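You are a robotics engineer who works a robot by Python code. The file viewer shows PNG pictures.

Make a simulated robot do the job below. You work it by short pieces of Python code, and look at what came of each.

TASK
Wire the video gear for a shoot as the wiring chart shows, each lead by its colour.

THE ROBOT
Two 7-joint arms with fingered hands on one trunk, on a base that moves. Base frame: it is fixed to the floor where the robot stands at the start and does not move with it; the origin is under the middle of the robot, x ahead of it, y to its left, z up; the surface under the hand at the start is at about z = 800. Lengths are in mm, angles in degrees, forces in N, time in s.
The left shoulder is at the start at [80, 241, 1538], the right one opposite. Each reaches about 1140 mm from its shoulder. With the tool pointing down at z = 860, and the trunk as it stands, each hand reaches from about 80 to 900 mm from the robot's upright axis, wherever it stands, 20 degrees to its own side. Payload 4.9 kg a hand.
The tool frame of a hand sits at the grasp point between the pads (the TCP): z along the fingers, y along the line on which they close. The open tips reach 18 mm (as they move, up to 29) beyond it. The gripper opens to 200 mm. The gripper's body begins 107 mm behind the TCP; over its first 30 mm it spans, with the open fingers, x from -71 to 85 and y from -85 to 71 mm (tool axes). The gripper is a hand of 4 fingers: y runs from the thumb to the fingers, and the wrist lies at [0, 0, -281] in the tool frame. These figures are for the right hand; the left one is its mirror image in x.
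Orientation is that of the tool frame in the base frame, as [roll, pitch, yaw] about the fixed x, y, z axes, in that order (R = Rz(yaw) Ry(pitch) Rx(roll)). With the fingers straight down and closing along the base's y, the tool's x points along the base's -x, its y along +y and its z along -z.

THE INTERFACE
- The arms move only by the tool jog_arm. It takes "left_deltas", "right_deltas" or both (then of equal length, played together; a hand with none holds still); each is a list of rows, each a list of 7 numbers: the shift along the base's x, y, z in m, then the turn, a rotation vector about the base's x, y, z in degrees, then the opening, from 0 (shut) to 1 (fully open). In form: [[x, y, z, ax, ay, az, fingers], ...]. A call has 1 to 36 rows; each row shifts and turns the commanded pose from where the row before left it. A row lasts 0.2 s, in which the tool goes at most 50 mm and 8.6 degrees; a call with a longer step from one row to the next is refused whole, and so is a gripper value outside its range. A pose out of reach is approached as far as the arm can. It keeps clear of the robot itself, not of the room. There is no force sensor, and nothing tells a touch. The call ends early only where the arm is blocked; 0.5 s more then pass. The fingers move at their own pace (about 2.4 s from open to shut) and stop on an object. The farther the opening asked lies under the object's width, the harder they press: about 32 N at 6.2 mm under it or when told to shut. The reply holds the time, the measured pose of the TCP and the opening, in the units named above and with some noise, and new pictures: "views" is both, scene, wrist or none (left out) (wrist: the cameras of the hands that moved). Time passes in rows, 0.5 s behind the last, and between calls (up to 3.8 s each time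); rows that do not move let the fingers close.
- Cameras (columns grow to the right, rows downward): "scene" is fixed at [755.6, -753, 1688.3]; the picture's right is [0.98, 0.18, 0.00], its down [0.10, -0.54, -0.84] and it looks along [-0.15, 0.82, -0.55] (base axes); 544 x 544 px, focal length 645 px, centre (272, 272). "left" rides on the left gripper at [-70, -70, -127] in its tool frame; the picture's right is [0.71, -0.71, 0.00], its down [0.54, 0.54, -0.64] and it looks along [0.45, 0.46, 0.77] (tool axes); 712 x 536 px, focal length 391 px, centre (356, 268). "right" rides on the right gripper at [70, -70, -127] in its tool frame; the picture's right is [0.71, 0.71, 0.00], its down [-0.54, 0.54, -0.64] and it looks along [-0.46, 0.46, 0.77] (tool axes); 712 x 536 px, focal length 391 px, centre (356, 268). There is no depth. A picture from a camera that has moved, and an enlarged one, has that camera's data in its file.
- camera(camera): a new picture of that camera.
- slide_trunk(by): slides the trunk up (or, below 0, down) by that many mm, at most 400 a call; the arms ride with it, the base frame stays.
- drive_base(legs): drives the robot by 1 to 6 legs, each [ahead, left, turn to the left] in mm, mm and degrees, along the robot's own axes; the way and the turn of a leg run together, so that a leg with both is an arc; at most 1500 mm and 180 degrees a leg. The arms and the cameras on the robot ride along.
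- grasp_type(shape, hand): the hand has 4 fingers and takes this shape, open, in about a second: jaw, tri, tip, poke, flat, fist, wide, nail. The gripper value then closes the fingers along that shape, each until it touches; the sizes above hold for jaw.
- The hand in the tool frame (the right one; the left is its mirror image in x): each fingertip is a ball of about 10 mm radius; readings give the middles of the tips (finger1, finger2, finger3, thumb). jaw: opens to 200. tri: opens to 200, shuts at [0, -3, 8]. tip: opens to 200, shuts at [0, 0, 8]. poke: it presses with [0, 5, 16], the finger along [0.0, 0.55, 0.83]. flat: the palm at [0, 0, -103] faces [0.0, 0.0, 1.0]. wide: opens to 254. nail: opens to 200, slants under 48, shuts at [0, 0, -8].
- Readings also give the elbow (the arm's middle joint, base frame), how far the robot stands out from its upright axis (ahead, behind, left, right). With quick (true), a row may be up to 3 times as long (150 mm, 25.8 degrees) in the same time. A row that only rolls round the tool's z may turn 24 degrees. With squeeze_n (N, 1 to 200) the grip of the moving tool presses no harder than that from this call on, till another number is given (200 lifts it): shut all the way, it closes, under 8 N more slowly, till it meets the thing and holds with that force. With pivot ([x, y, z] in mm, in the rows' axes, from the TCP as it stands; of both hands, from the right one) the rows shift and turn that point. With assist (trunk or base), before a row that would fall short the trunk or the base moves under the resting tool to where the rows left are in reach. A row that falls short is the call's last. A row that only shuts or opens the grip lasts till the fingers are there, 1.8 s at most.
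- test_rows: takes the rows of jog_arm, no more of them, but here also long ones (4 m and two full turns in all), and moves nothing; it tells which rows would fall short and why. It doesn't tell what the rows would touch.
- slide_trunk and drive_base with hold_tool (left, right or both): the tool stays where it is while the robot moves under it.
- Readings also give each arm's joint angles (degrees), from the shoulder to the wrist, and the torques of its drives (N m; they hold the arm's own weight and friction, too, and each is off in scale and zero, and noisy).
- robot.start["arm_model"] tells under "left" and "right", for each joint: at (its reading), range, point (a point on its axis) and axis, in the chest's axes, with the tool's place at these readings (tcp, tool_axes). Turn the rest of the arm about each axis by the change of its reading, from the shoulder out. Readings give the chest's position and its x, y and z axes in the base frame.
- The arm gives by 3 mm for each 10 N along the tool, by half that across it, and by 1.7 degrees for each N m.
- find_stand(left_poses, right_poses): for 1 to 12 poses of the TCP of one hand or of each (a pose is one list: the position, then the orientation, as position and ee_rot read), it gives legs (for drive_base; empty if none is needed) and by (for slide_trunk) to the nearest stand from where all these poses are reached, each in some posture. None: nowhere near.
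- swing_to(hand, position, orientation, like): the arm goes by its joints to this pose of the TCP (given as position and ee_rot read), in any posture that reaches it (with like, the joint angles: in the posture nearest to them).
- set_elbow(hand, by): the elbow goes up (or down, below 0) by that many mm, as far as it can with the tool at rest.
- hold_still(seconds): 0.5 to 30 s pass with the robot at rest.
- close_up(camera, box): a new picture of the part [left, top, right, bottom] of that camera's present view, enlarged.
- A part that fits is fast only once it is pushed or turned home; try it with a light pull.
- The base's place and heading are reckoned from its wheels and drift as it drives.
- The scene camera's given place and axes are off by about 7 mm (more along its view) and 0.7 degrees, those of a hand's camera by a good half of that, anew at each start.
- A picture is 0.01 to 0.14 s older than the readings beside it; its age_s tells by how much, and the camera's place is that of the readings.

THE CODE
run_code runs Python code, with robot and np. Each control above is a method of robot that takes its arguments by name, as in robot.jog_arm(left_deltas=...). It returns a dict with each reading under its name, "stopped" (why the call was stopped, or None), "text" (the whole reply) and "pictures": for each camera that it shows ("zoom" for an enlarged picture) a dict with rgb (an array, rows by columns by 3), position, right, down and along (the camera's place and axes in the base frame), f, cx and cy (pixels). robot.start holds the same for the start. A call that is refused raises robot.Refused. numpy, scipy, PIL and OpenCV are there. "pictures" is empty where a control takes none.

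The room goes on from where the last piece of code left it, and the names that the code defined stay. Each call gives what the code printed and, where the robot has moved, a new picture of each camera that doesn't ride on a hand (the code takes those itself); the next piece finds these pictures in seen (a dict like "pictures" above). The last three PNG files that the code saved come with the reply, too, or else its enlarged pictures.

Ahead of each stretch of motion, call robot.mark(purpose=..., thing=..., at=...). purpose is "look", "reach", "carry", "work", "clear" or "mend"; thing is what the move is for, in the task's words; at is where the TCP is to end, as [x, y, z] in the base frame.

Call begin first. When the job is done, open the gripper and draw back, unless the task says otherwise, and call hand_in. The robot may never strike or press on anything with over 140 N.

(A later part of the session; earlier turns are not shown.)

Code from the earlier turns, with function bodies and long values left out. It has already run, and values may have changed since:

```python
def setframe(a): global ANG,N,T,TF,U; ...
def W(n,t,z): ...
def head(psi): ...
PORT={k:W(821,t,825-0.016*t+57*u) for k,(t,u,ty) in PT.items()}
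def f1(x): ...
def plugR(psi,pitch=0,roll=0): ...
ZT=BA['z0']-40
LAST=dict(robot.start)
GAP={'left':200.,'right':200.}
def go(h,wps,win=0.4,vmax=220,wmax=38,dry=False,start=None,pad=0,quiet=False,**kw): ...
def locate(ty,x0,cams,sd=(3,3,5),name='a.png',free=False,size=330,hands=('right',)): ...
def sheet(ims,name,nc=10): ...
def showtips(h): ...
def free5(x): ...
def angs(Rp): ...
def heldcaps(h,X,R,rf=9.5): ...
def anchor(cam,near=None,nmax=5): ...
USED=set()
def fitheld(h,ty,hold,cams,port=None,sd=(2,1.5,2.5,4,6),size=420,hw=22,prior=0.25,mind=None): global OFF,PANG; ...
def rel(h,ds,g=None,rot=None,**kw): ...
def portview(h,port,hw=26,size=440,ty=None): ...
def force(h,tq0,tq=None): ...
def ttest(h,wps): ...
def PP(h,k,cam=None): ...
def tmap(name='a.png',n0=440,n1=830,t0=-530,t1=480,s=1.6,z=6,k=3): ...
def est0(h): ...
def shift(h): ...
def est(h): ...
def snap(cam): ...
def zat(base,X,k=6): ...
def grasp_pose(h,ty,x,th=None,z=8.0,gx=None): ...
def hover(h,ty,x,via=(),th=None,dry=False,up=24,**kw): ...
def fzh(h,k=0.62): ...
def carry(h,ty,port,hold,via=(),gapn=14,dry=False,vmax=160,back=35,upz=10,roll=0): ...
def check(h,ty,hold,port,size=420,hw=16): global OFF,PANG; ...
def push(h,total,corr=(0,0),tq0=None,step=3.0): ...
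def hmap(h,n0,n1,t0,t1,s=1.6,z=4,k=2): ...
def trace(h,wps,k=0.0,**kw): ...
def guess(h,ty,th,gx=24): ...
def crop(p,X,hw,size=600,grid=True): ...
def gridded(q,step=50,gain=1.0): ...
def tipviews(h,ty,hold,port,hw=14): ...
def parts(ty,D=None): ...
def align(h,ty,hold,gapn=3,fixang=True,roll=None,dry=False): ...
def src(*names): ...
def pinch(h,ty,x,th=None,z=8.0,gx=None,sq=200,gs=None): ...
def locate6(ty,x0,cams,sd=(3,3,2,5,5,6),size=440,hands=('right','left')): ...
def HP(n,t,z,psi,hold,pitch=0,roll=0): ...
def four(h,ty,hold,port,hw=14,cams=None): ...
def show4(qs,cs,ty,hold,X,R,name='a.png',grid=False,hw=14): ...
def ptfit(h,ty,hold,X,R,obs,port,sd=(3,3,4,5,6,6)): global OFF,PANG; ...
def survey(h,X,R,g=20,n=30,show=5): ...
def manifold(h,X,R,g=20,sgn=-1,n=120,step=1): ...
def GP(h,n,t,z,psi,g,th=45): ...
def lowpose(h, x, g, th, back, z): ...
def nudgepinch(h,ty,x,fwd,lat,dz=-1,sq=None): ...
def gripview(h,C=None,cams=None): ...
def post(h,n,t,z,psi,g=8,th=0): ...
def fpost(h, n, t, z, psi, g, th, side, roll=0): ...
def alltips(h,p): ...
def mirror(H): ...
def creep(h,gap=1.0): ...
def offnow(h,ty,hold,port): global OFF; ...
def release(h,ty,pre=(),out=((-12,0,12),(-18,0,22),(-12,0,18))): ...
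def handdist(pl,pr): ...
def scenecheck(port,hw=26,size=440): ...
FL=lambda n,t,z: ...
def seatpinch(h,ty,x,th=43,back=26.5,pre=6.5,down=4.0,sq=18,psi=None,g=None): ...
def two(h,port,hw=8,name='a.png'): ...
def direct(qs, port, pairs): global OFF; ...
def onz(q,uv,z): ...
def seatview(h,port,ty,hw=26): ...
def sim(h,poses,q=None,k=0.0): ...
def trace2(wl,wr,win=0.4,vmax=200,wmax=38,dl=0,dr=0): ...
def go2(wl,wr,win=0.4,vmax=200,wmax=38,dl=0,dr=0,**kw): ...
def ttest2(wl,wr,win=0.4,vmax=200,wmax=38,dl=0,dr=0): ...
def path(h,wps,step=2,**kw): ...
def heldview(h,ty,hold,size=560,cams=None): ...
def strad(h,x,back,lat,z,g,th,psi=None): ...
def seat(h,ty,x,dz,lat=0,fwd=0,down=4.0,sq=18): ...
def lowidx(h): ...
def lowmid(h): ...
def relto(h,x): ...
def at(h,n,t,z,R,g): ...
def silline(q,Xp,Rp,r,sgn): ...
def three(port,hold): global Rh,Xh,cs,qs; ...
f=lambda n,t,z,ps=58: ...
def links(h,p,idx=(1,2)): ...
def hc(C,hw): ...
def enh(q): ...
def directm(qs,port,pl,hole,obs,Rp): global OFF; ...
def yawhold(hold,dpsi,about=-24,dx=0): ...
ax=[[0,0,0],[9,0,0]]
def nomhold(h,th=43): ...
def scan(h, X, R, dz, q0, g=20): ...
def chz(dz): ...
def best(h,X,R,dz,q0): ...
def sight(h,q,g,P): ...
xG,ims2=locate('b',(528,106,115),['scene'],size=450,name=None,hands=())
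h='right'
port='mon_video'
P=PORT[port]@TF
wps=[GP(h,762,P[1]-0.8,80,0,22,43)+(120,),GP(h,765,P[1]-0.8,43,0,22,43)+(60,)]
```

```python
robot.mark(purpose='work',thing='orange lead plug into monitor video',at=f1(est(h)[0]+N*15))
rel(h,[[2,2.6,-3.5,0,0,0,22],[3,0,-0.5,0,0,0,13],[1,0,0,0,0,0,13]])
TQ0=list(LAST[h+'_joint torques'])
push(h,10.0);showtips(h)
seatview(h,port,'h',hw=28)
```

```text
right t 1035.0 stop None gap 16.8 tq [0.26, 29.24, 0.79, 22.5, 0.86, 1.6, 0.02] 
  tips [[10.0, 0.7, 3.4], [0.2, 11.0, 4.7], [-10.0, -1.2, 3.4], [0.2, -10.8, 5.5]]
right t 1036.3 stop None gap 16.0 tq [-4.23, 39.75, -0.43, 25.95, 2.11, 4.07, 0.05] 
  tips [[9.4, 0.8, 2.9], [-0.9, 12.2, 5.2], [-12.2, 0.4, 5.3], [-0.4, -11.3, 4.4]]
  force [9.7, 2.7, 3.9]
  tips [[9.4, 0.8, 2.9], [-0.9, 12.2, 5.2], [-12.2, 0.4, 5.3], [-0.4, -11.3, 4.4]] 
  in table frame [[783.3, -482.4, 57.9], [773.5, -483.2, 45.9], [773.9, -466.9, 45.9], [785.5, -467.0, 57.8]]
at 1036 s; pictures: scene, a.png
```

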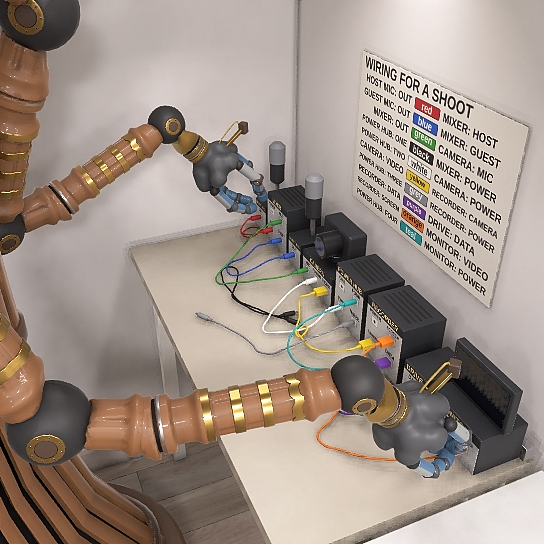

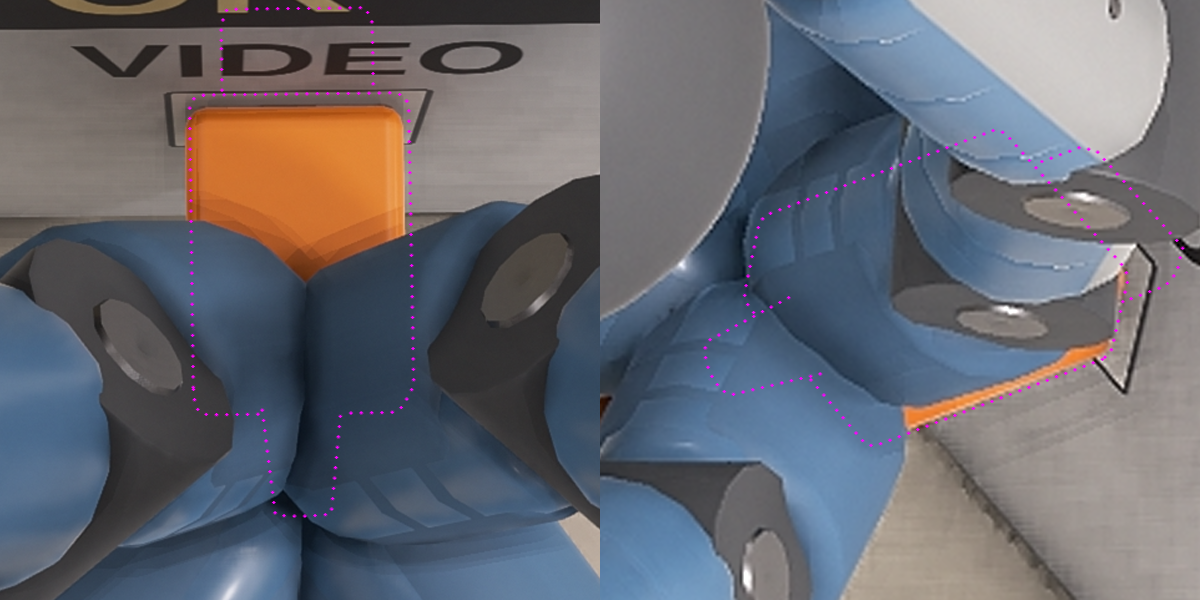

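```python
rel(h,[[2,-0.5,-0.8]]);print(force(h,TQ0))
robot.mark(purpose='clear',thing='orange lead plug',at=f1(est(h)[0]-N*30+U*60))
rel(h,[[-4,0,0,0,0,0,13],[-3,0,0,0,0,0,29],[-1,0,1.5,0,0,0,29],[-1,0,3,0,0,0,29],[-3,0,9,0,0,0,29],[-6,4,20,0,0,0,29],[-8,10,24,0,0,0,29]])
sheet(portview(h,port,hw=24)+[scenecheck('mon_power',24)],'a.png')
tmap('b.png',440,830,-520,300,s=1.9)
```

```text
right t 1037.0 stop None gap 14.8 tq [-2.65, 32.08, 0.01, 20.79, 1.39, 2.32, 0.05] 
  tips [[12.4, 0.4, 6.1], [-1.3, 15.2, 7.0], [-15.6, 1.5, 7.3], [0.1, -13.5, 6.5]]
[7.9, 1.2, -4.5]
right t 1039.2 stop None gap 30.3 tq [0.75, 26.14, 1.21, 20.02, 0.6, 1.11, 0.01] 
  tips [[24.2, -0.3, 8.3], [0.0, 23.9, 8.0], [-25.0, 0.2, 8.8], [-0.3, -24.1, 8.1]]
at 1039 s; pictures: scene, a.png, b.png
```

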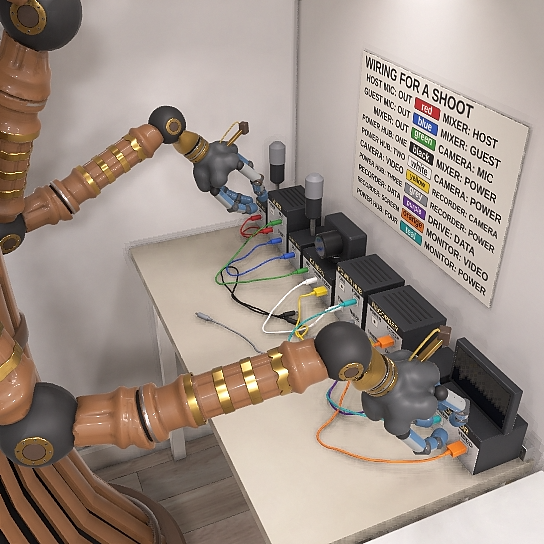

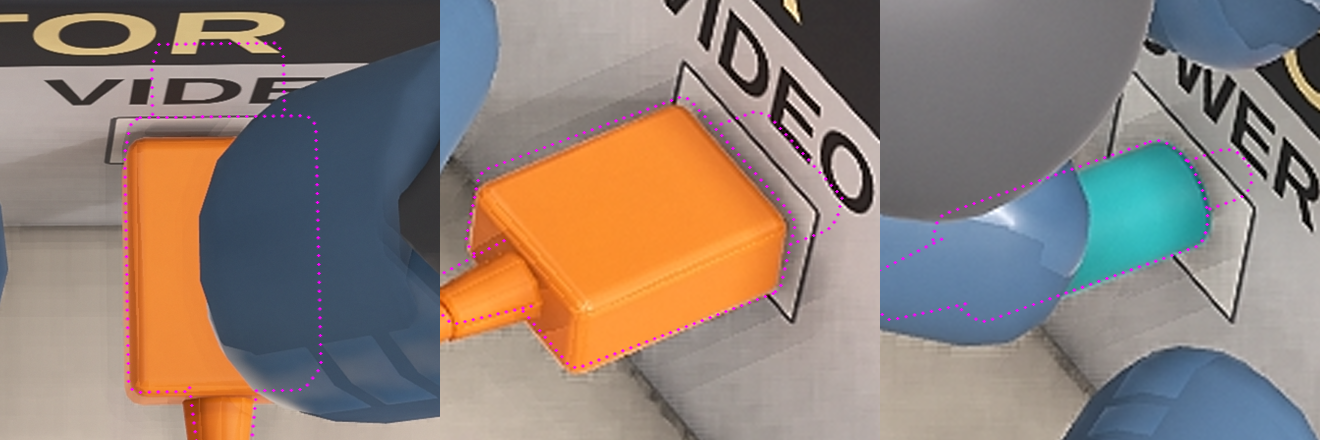

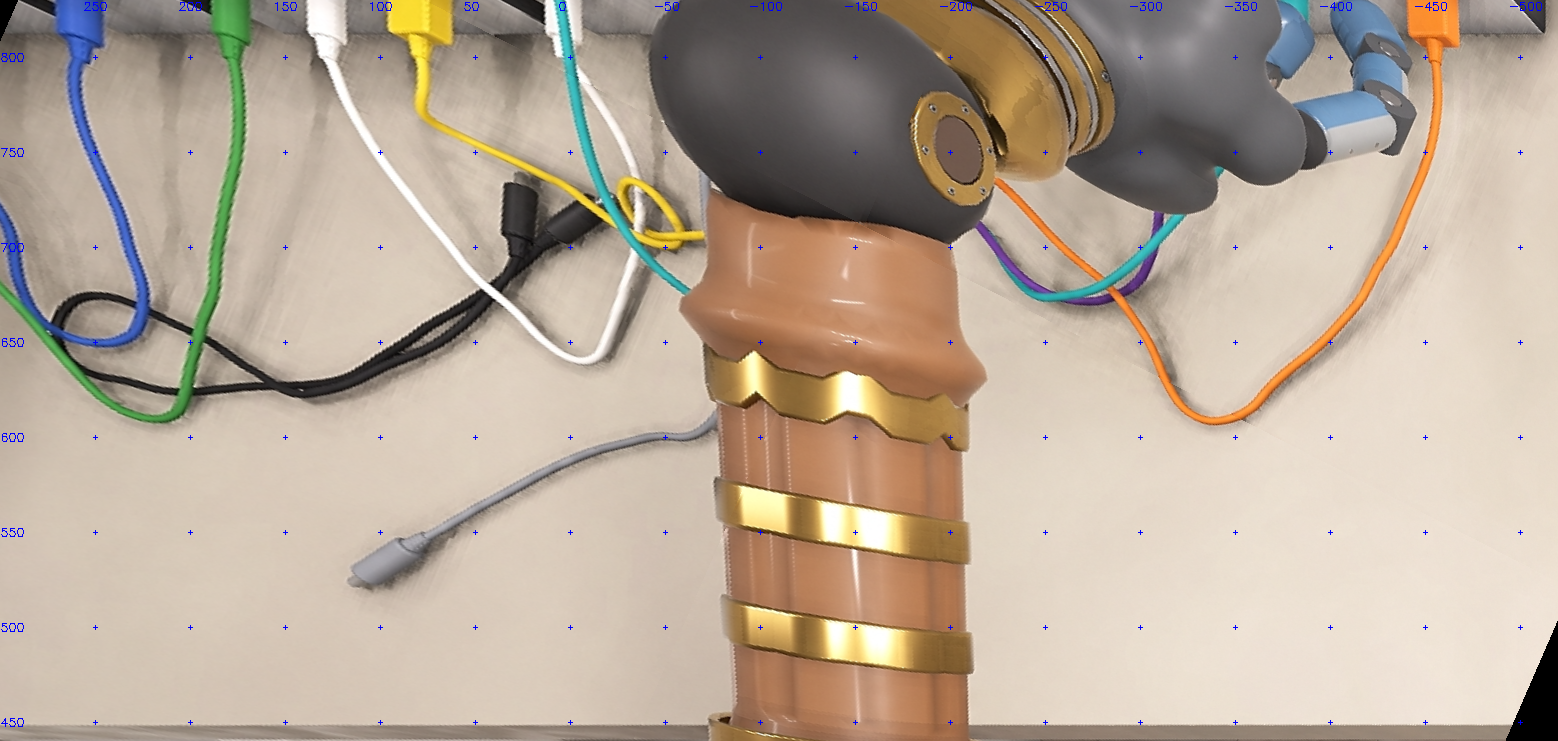

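```python
sheet([scenecheck(k,20,440) for k in ('mon_video','cam_video','rec_screen','rec_cam')],'a.png')
b=snap('right');p=zat(b,PORT['mon_video']-N*5,5);sheet([p['rgb']],'b.png')
```

```text
at 1039 s; pictures: a.png, b.png
```

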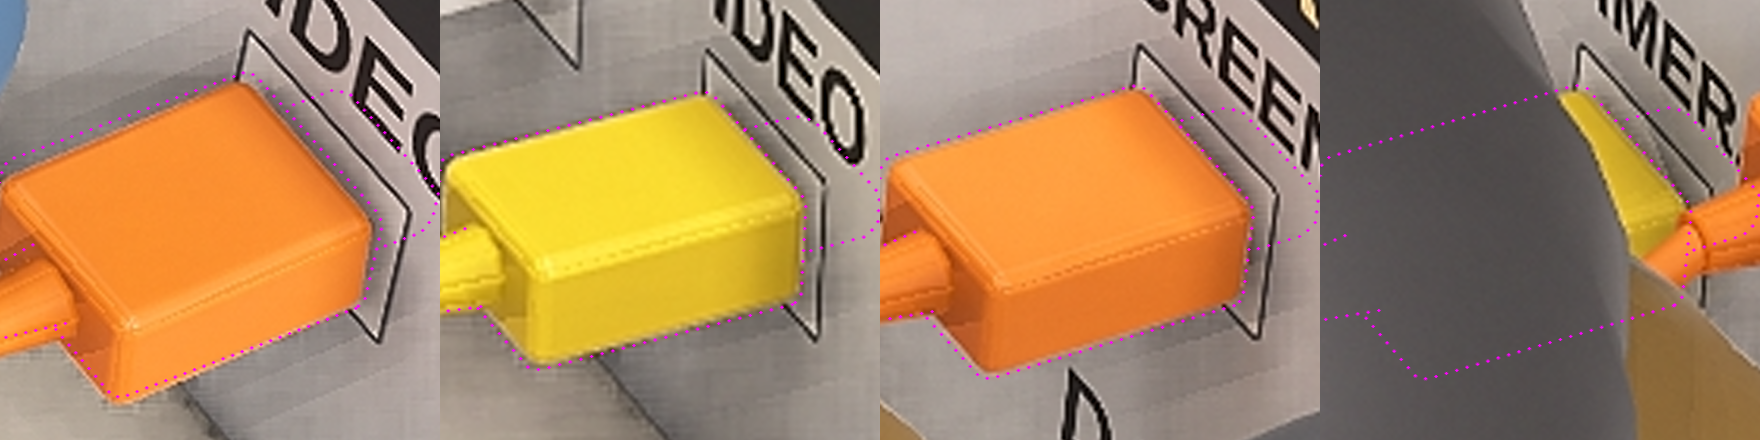

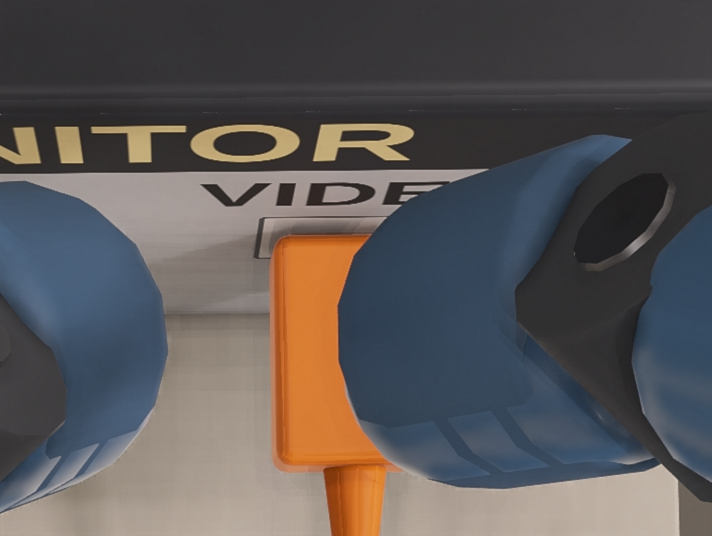

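```python
xG,ims2=locate('b',xG,['scene'],size=450,name=None,hands=())
wr=[GP('right',680,-330,160,35,29,43)+(200,),GP('right',580,-30,110,100,29,43)+(180,),lowpose('right',xG,29,43,30,40)+(80,)]
pl_=est('left')+(GAP['left'],)
trace2([pl_],wr);path(h,wr,step=4)
```

```text
plug [527.3, 107.5, 122.8] 0.56
25 rows ( 3 25 ) dist [373, 373, 374, 373, 372, 371, 325, 265, 221, 198, 177, 160, 147] (145, 'palm', 'camera') clear (76, 'finger', 'mixer') (40, 'finger', 'row')
  left err 0 margin 15 q [ 10. -26.  48. 132.  33. -71. 118.] elbow [ 156.  188. 1073.] max elbow t 188
  right err 0 margin 22 q [-33.  32. -40.  61.  63. -87.  43.] elbow [ 294. -287. 1124.] max elbow t -287
  ['every row is in reach'] ['every row is in reach']
[ -5.  14. -17.  89.  13. -61. 122.] 0 elb [ 168. -372. 1064.] wr [ 571. -457. 1117.] (40, 'finger', 'row')
[ -2.  11. -19. 100.  27. -73. 102.] 0 elb [ 143. -363. 1056.] wr [ 537. -446. 1158.] (100, 'finger', 'row')
[ -3.  11. -23. 102.  39. -86.  84.] 0 elb [ 143. -357. 1055.] wr [ 538. -402. 1171.] (124, 'finger', 'rec/hub')
[ -9.  14. -29.  95.  48. -91.  70.] 0 elb [ 172. -352. 1063.] wr [ 576. -312. 1149.] (163, 'finger', 'rec/hub')
[-18.  22. -36.  84.  55. -92.  59.] 0 elb [ 227. -338. 1084.] wr [ 615. -200. 1126.] (166, 'palm', 'rec/hub')
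[-25.  26. -38.  74.  59. -90.  52.] 0 elb [ 258. -320. 1100.] wr [ 631. -139. 1094.] (160, 'palm', 'rec/hub')
[-32.  31. -40.  62.  63. -87.  44.] 0 elb [ 291. -290. 1122.] wr [ 643.  -77. 1065.] (162, 'palm', 'rec/hub')
['every row is in reach'] 25
at 1039 s; pictures: scene, 5115_zoom.png
```

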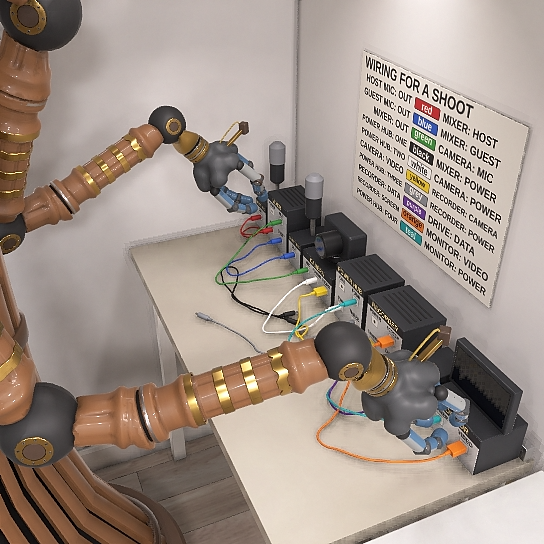

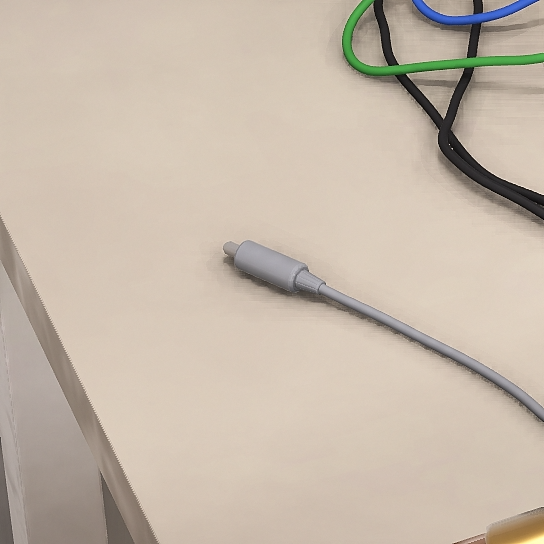

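```python
robot.mark(purpose='reach',thing='grey lead plug',at=f1(wr[-1][0]))
go(h,wr)
x,ims=locate('b',xG,['right'],size=500,name=None)
print(relto(h,x))
X,R=est(h);im=zat(snap(h),X+R@lowmid(h),1.8)['rgb']
sheet(ims+[np.clip(im*1.2,0,255)],'a.png')
```

```text
right t 1044.7 stop None gap 30.3 q [-33.  31. -40.  63.  62. -88.  44.] elb [ 287. -290. 1120.] tq [0.94, 30.37, 3.79, 17.24, 2.03, 0.0, 0.05]
  err [-1.6, 0.2, -0.7] [-0.1  0.3  0. ]
plug [527.5, 107.9, 122.5] 0.67
[[-28.7, -15.3, 39.5], [-29.0, 19.2, 38.5]]
at 1045 s; pictures: scene, a.png
```

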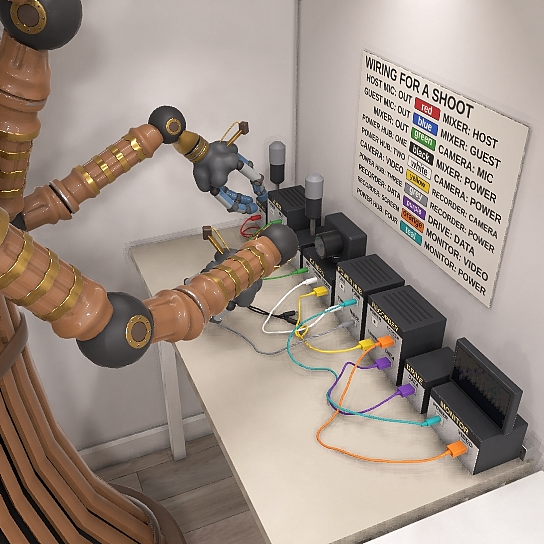

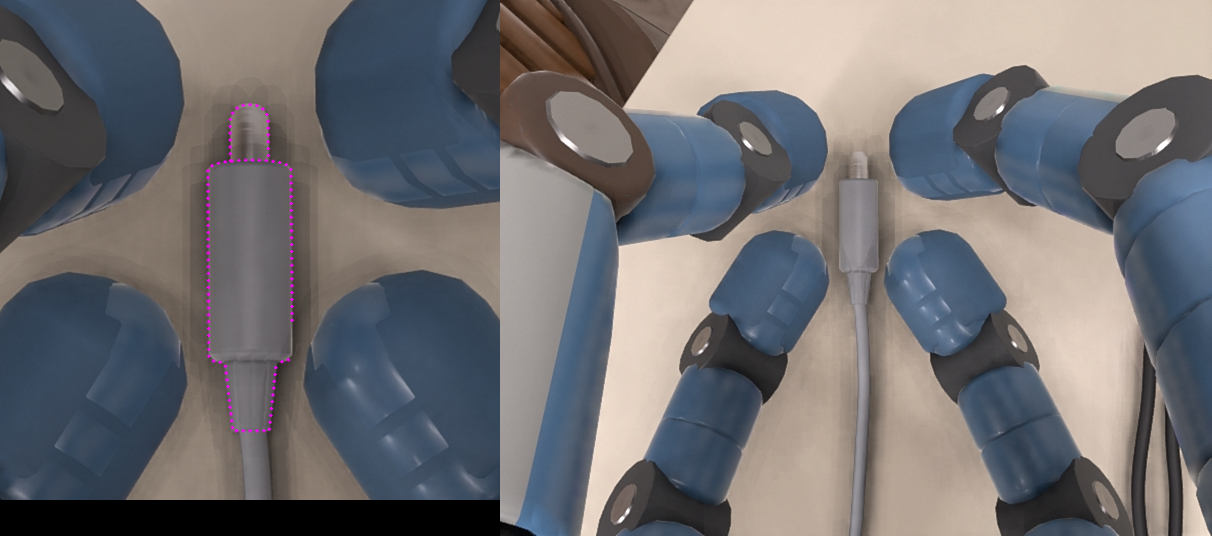

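```python
xt=x.copy()
robot.mark(purpose='reach',thing='grey lead plug',at=f1(lowpose(h,xt,29,43,26,6)[0]))
ims=seatpinch(h,'b',xt,43,back=26,psi=122.5,g=29)
X,R=est(h);m=np.mean(relto(h,xt),0)
Xp=W(xt[0],xt[1],ZT+6)+4.6*head(xt[2])+m[1]*np.cross(U,head(xt[2]));Rp=plugR(122.5)
hold=(R.T@(Xp-X),R.T@Rp);g=GAP[h]
robot.mark(purpose='carry',thing='grey lead plug',at=f1(X+U*60-head(122)*30))
go(h,[(X+U*15,R,g,40),(X+U*60-head(122)*30,R,g,80)],win=0.2,quiet=True)
showtips(h)
heldview(h,'b',hold,cams=(h,))
```

```text
down [[-24.1, -16.6, 11.3], [-26.1, 16.0, 10.5]] [0.64, 28.32, 3.0, 15.06, 1.14, 0.06, 0.03]
right t 1047.4 stop None gap 21.3 tq [1.07, 31.08, 3.76, 17.05, 2.17, -0.12, 0.06] 
  tips [[7.9, 0.0, 2.5], [4.5, 13.3, 5.7], [-11.8, -3.8, 3.9], [-0.5, -12.0, 3.1]]
  shut [[-19.8, -13.0, 11.7], [-20.7, 10.6, 13.5]]
  tips [[7.9, 0.0, 2.5], [4.5, 13.3, 5.7], [-13.0, -3.6, 3.4], [-0.1, -11.9, 4.5]] 
  in table frame [[556.5, 74.2, 83.9], [565.9, 72.5, 73.4], [546.5, 57.8, 74.9], [542.9, 69.4, 84.4]]
at 1053 s; pictures: scene, a.png
```

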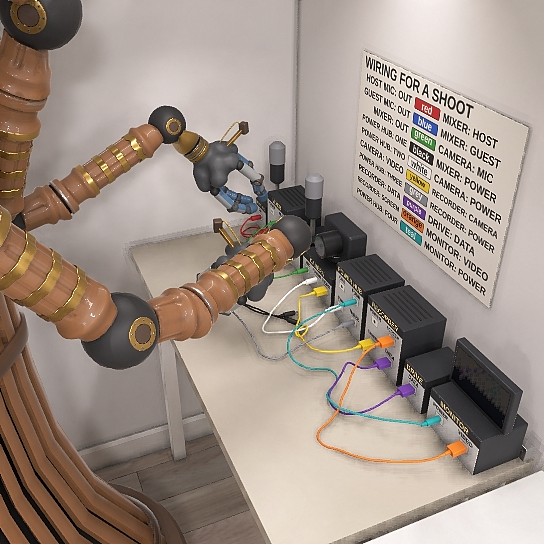

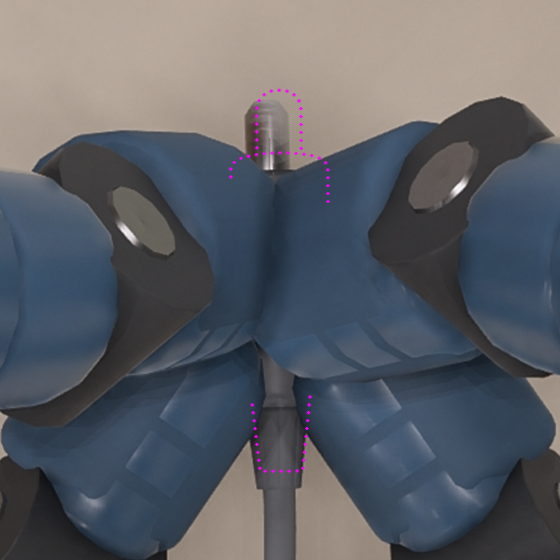

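```python
hold=yawhold((hold[0]-hold[1][:,0]*1.7+hold[1][:,1]*0.5,hold[1]),2);port='rec_power';P=PORT[port]@TF;print(f1(P))
wps=[HP(580,-70,120,85,hold)+(g,170),HP(630,-175,135,35,hold)+(g,170),HP(750,P[1],106,2,hold,-1,-17)+(g,120),HP(793,P[1],95,0,hold,-1.5,-19)+(g,60)]
trace(h,wps)
robot.mark(purpose='carry',thing='grey lead plug',at=f1(wps[-1][0]))
go(h,wps)
qs,cs,X,R=four(h,'b',hold,port)
show4(qs,cs,'b',hold,X,R,grid=True)
```

```text
[814.6, -174.2, 894.7]
23 rows; q [-27.  21. -38.  82. -23. -71. 164.] err 0 elbow t [-294, -316, -337, -338, -328, -315, -303, -300, -308, -310, -309, -307] clear (22, 'finger', 'rec/hub')
   ['every row is in reach']
right t 1061.5 stop None gap 19.4 q [-27.  21. -38.  82. -24. -72. 164.] elb [ 226. -306. 1083.] tq [0.61, 27.12, 2.82, 19.24, -1.58, 0.69, 0.0]
  err [1.2, 0.6, -1.4] [-0.4  0.  -0.1]
at 1066 s; pictures: scene, a.png
```

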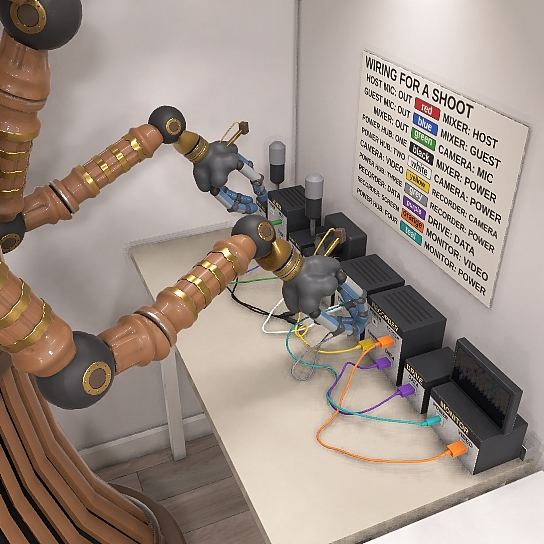

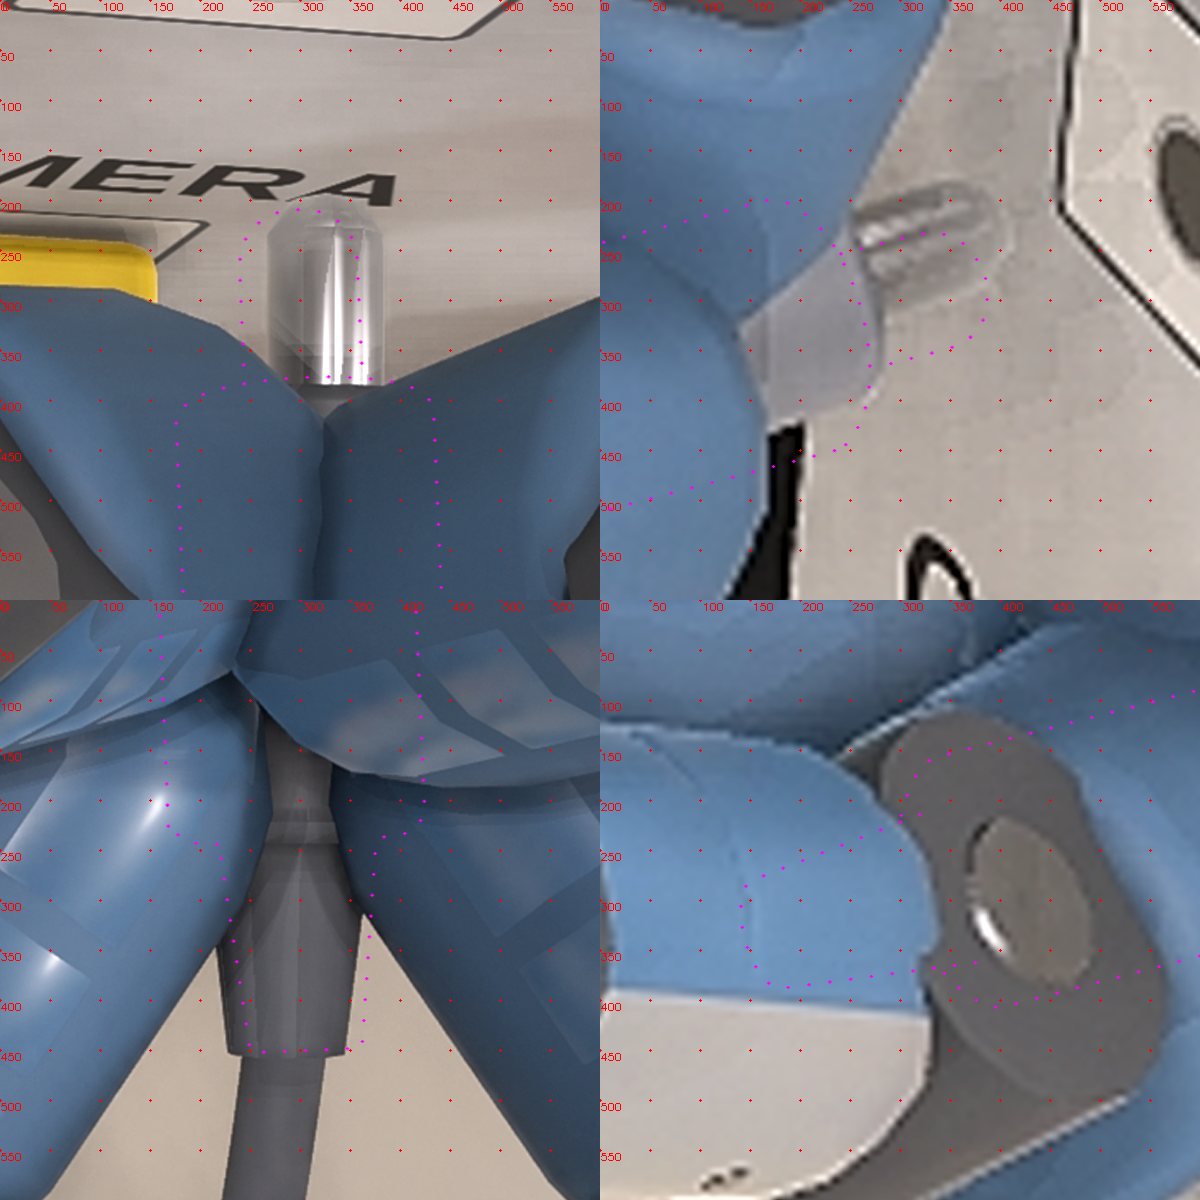

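```python
obs=[(qs[0],(6.25,0,0),(327,256),3),(qs[0],ax,(326,370),3),(qs[1],ax,(267,258),6),(qs[1],ax,(355,236),6),(qs[2],(-37.6,0,0),(286,453),5)]
hold=ptfit(h,'b',hold,X,R,obs,port,sd=(2,2,0.8,4,4,6))
align(h,'b',hold,3,roll=-19)
offnow(h,'b',hold,port)
q2=two(h,port,8)
```

```text
x [-0.1, 0.2, 0.9, -2.8, 4.2, 0.0] res [-0.0, 0.9, 0.0, -0.4, 0.5, 0.1, -2.0] sd [0.2, 0.2, 0.8, 0.3, 1.8, 6.0] 
tip-port [-11.5, 0.2, 1.9] [-1.4, 3.4, -19.5]
  off [-4.2 -0.2 -0.2] [0.1, -0.0, -19.1] 0 q [-26.1, 23.6, -39.4, 80.8, -19.0, -73.3, 161.4]
at 1073 s; pictures: scene, a.png
```

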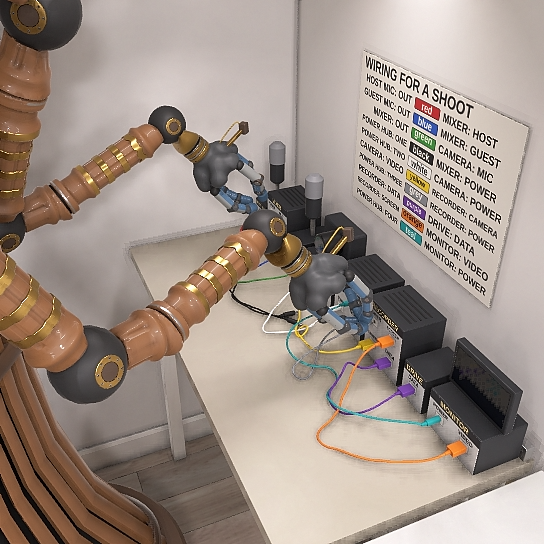

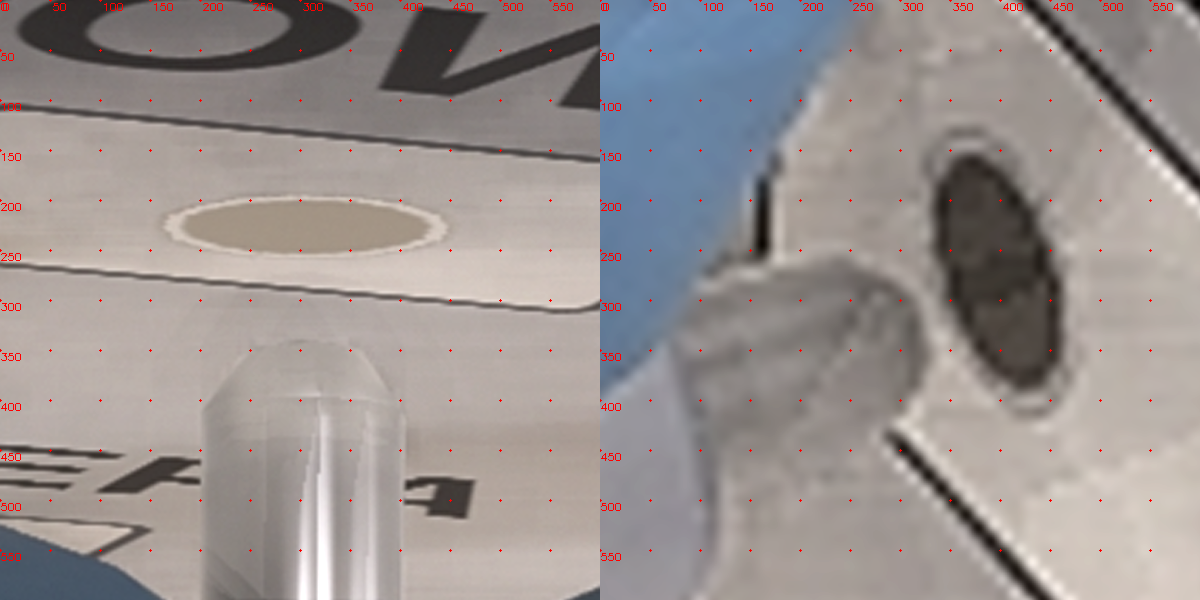

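```python
o=direct(q2,port,[((306,226),(304,338)),((397,271),(326,330))])
robot.mark(purpose='work',thing='grey lead plug into recorder power',at=f1(est(h)[0]+N*18))
TQ0=list(LAST[h+'_joint torques'])
push(h,-o[0]+9+7,corr=(-o[1],-o[2]))
seatview(h,port,'b',hw=22)
```

```text
tip-hole [-2.6 -0.4 -1. ] res [3.0, -6.4, -6.8, 2.3] sd/3px [0.1 0.1 0.1]
right t 1077.4 stop None gap 19.4 tq [3.11, 35.99, 4.27, 20.22, -2.99, 2.08, 0.03] 
  tips [[7.9, 0.0, 2.5], [3.4, 12.8, 5.2], [-12.8, -2.5, 4.4], [-0.1, -11.9, 4.5]]
  force [7.5, -1.6, 2.2]
at 1080 s; pictures: scene, a.png
```

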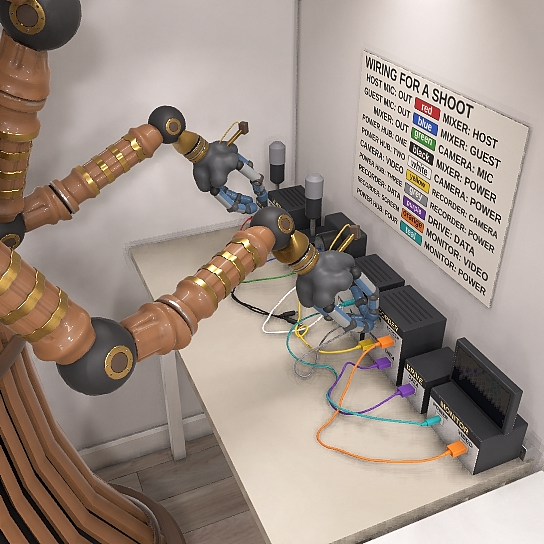

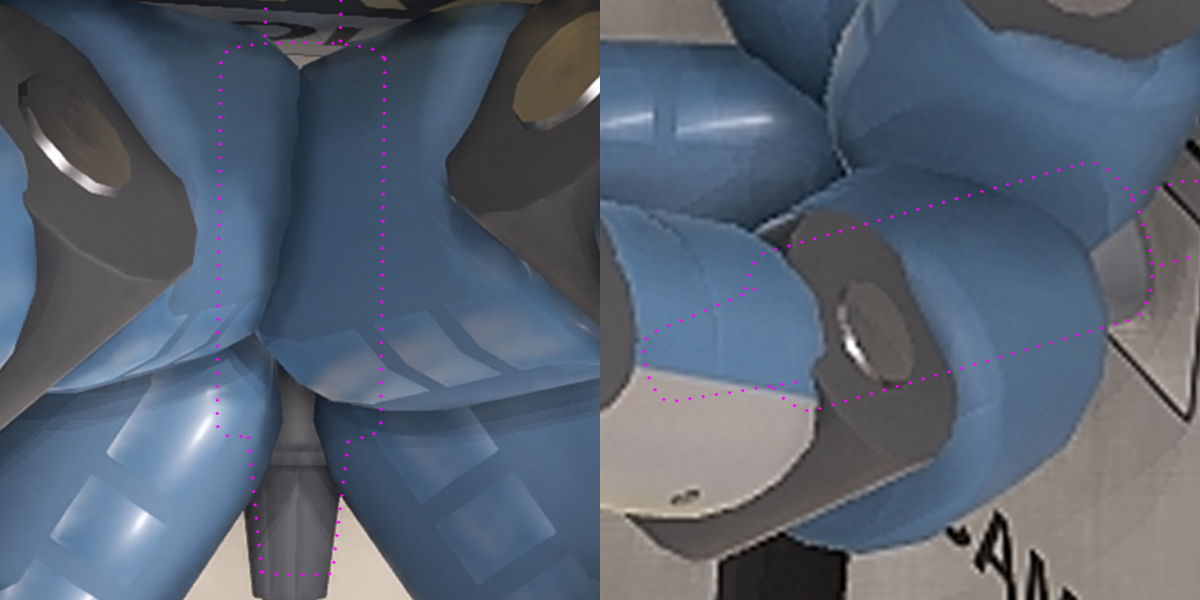

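```python
push(h,1.8)
im0=scenecheck(port,14)
robot.mark(purpose='clear',thing='grey lead plug',at=f1(est(h)[0]-N*45+U*55))
rel(h,[[-3.5,0,0,0,0,0,6],[-3,0,0.5,0,0,0,29],[-2,0.3,1,0,0,0,29],[-2,0.6,2,0,0,0,29],[-4,2,8,0,0,0,29],[-12,3,20,0,0,0,29],[-18,0,24,0,0,0,29]])
USED.add(port)
sheet([im0]+portview(h,port,hw=24),'a.png')
tmap('b.png',440,830,-300,480,s=2.0)
```

```text
right t 1082.9 stop None gap 19.3 tq [2.39, 38.68, 4.61, 20.22, -3.38, 2.44, 0.01] 
  tips [[6.1, 0.5, 2.3], [3.4, 12.8, 5.2], [-13.3, -2.6, 5.2], [-0.1, -11.9, 4.5]]
  force [8.4, -1.4, 3.9]
right t 1085.7 stop None gap 28.1 tq [0.03, 27.9, 2.71, 18.22, -1.55, 0.69, 0.05] 
  tips [[21.5, -0.3, 7.0], [-0.6, 22.3, 7.4], [-21.7, 0.2, 7.0], [0.0, -22.7, 8.1]]
at 1086 s; pictures: scene, a.png, b.png
```

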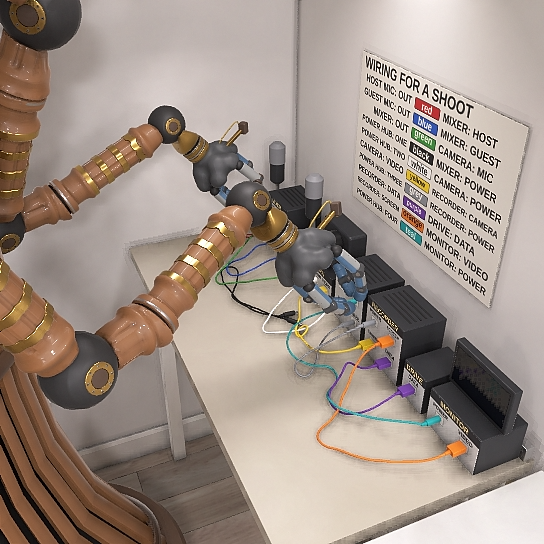

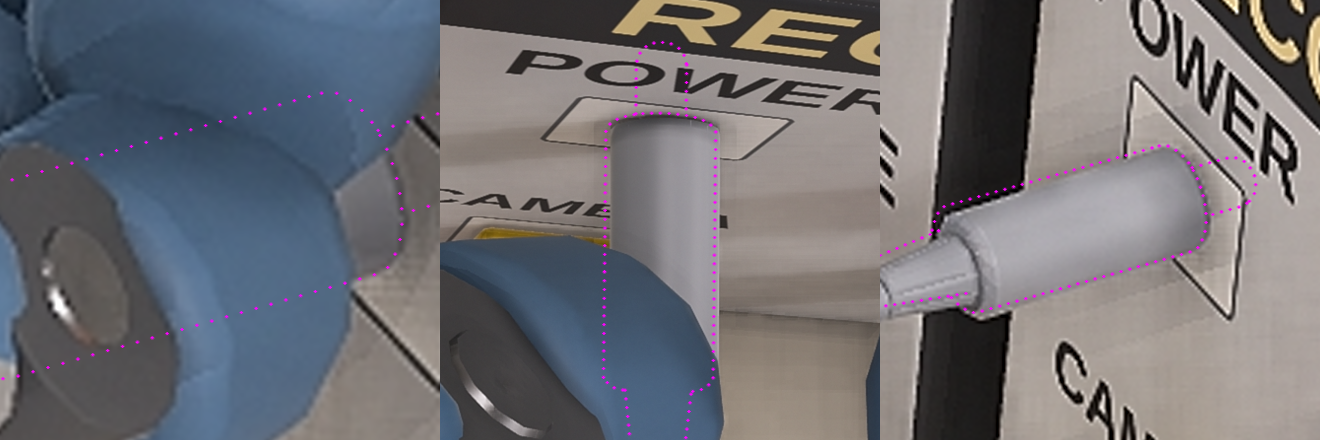

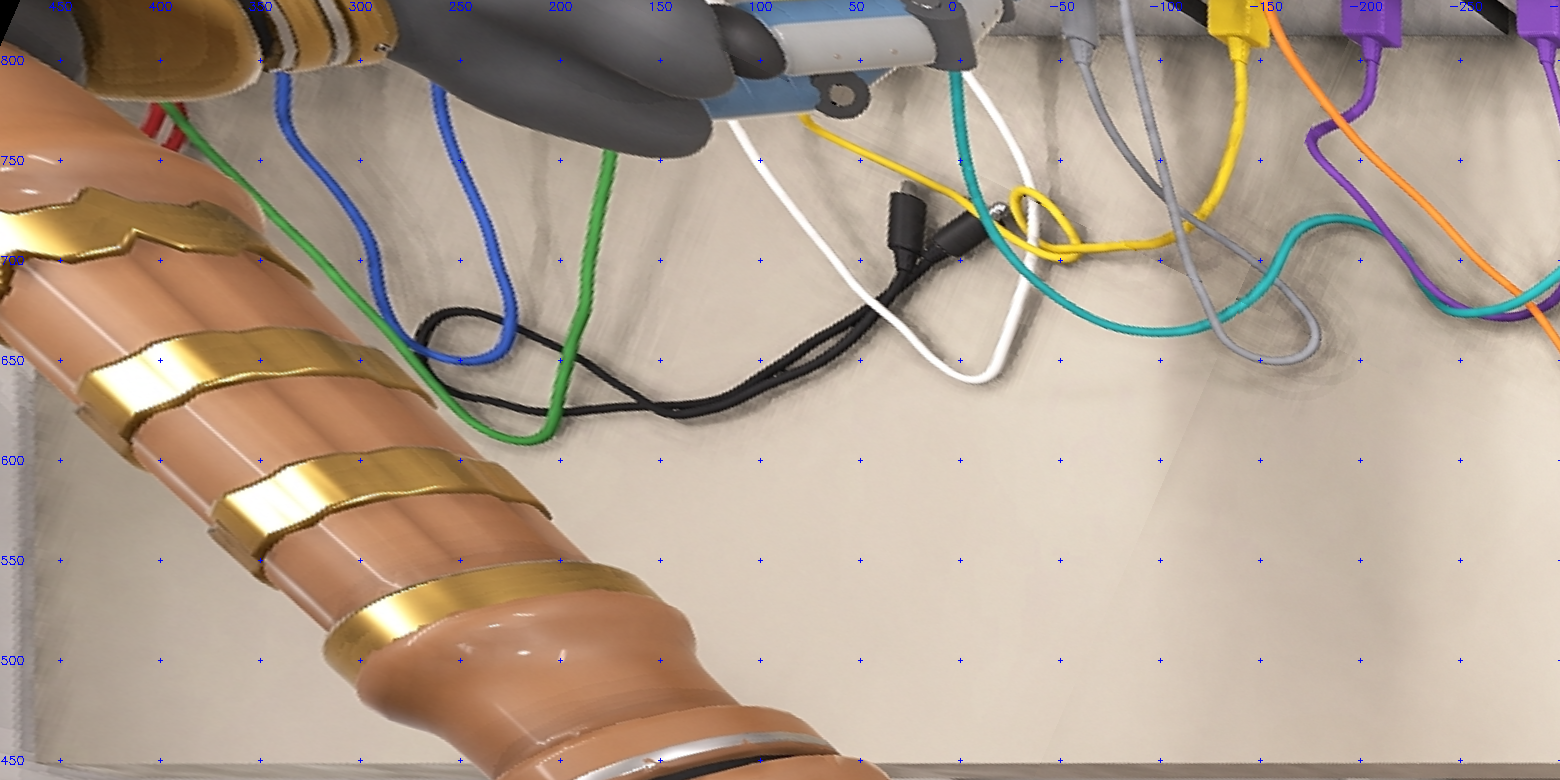

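```python
im=tmap(None,590,780,-70,300,s=4.2,z=3,k=6);sheet([im],'a.png')
im=hmap('left',590,780,-70,300,s=4.2,z=3,k=3);sheet([im],'b.png')
im=hmap('right',590,780,-70,300,s=4.2,z=3,k=3);sheet([im],'c.png')
```

```text
at 1086 s; pictures: a.png, b.png, c.png
```

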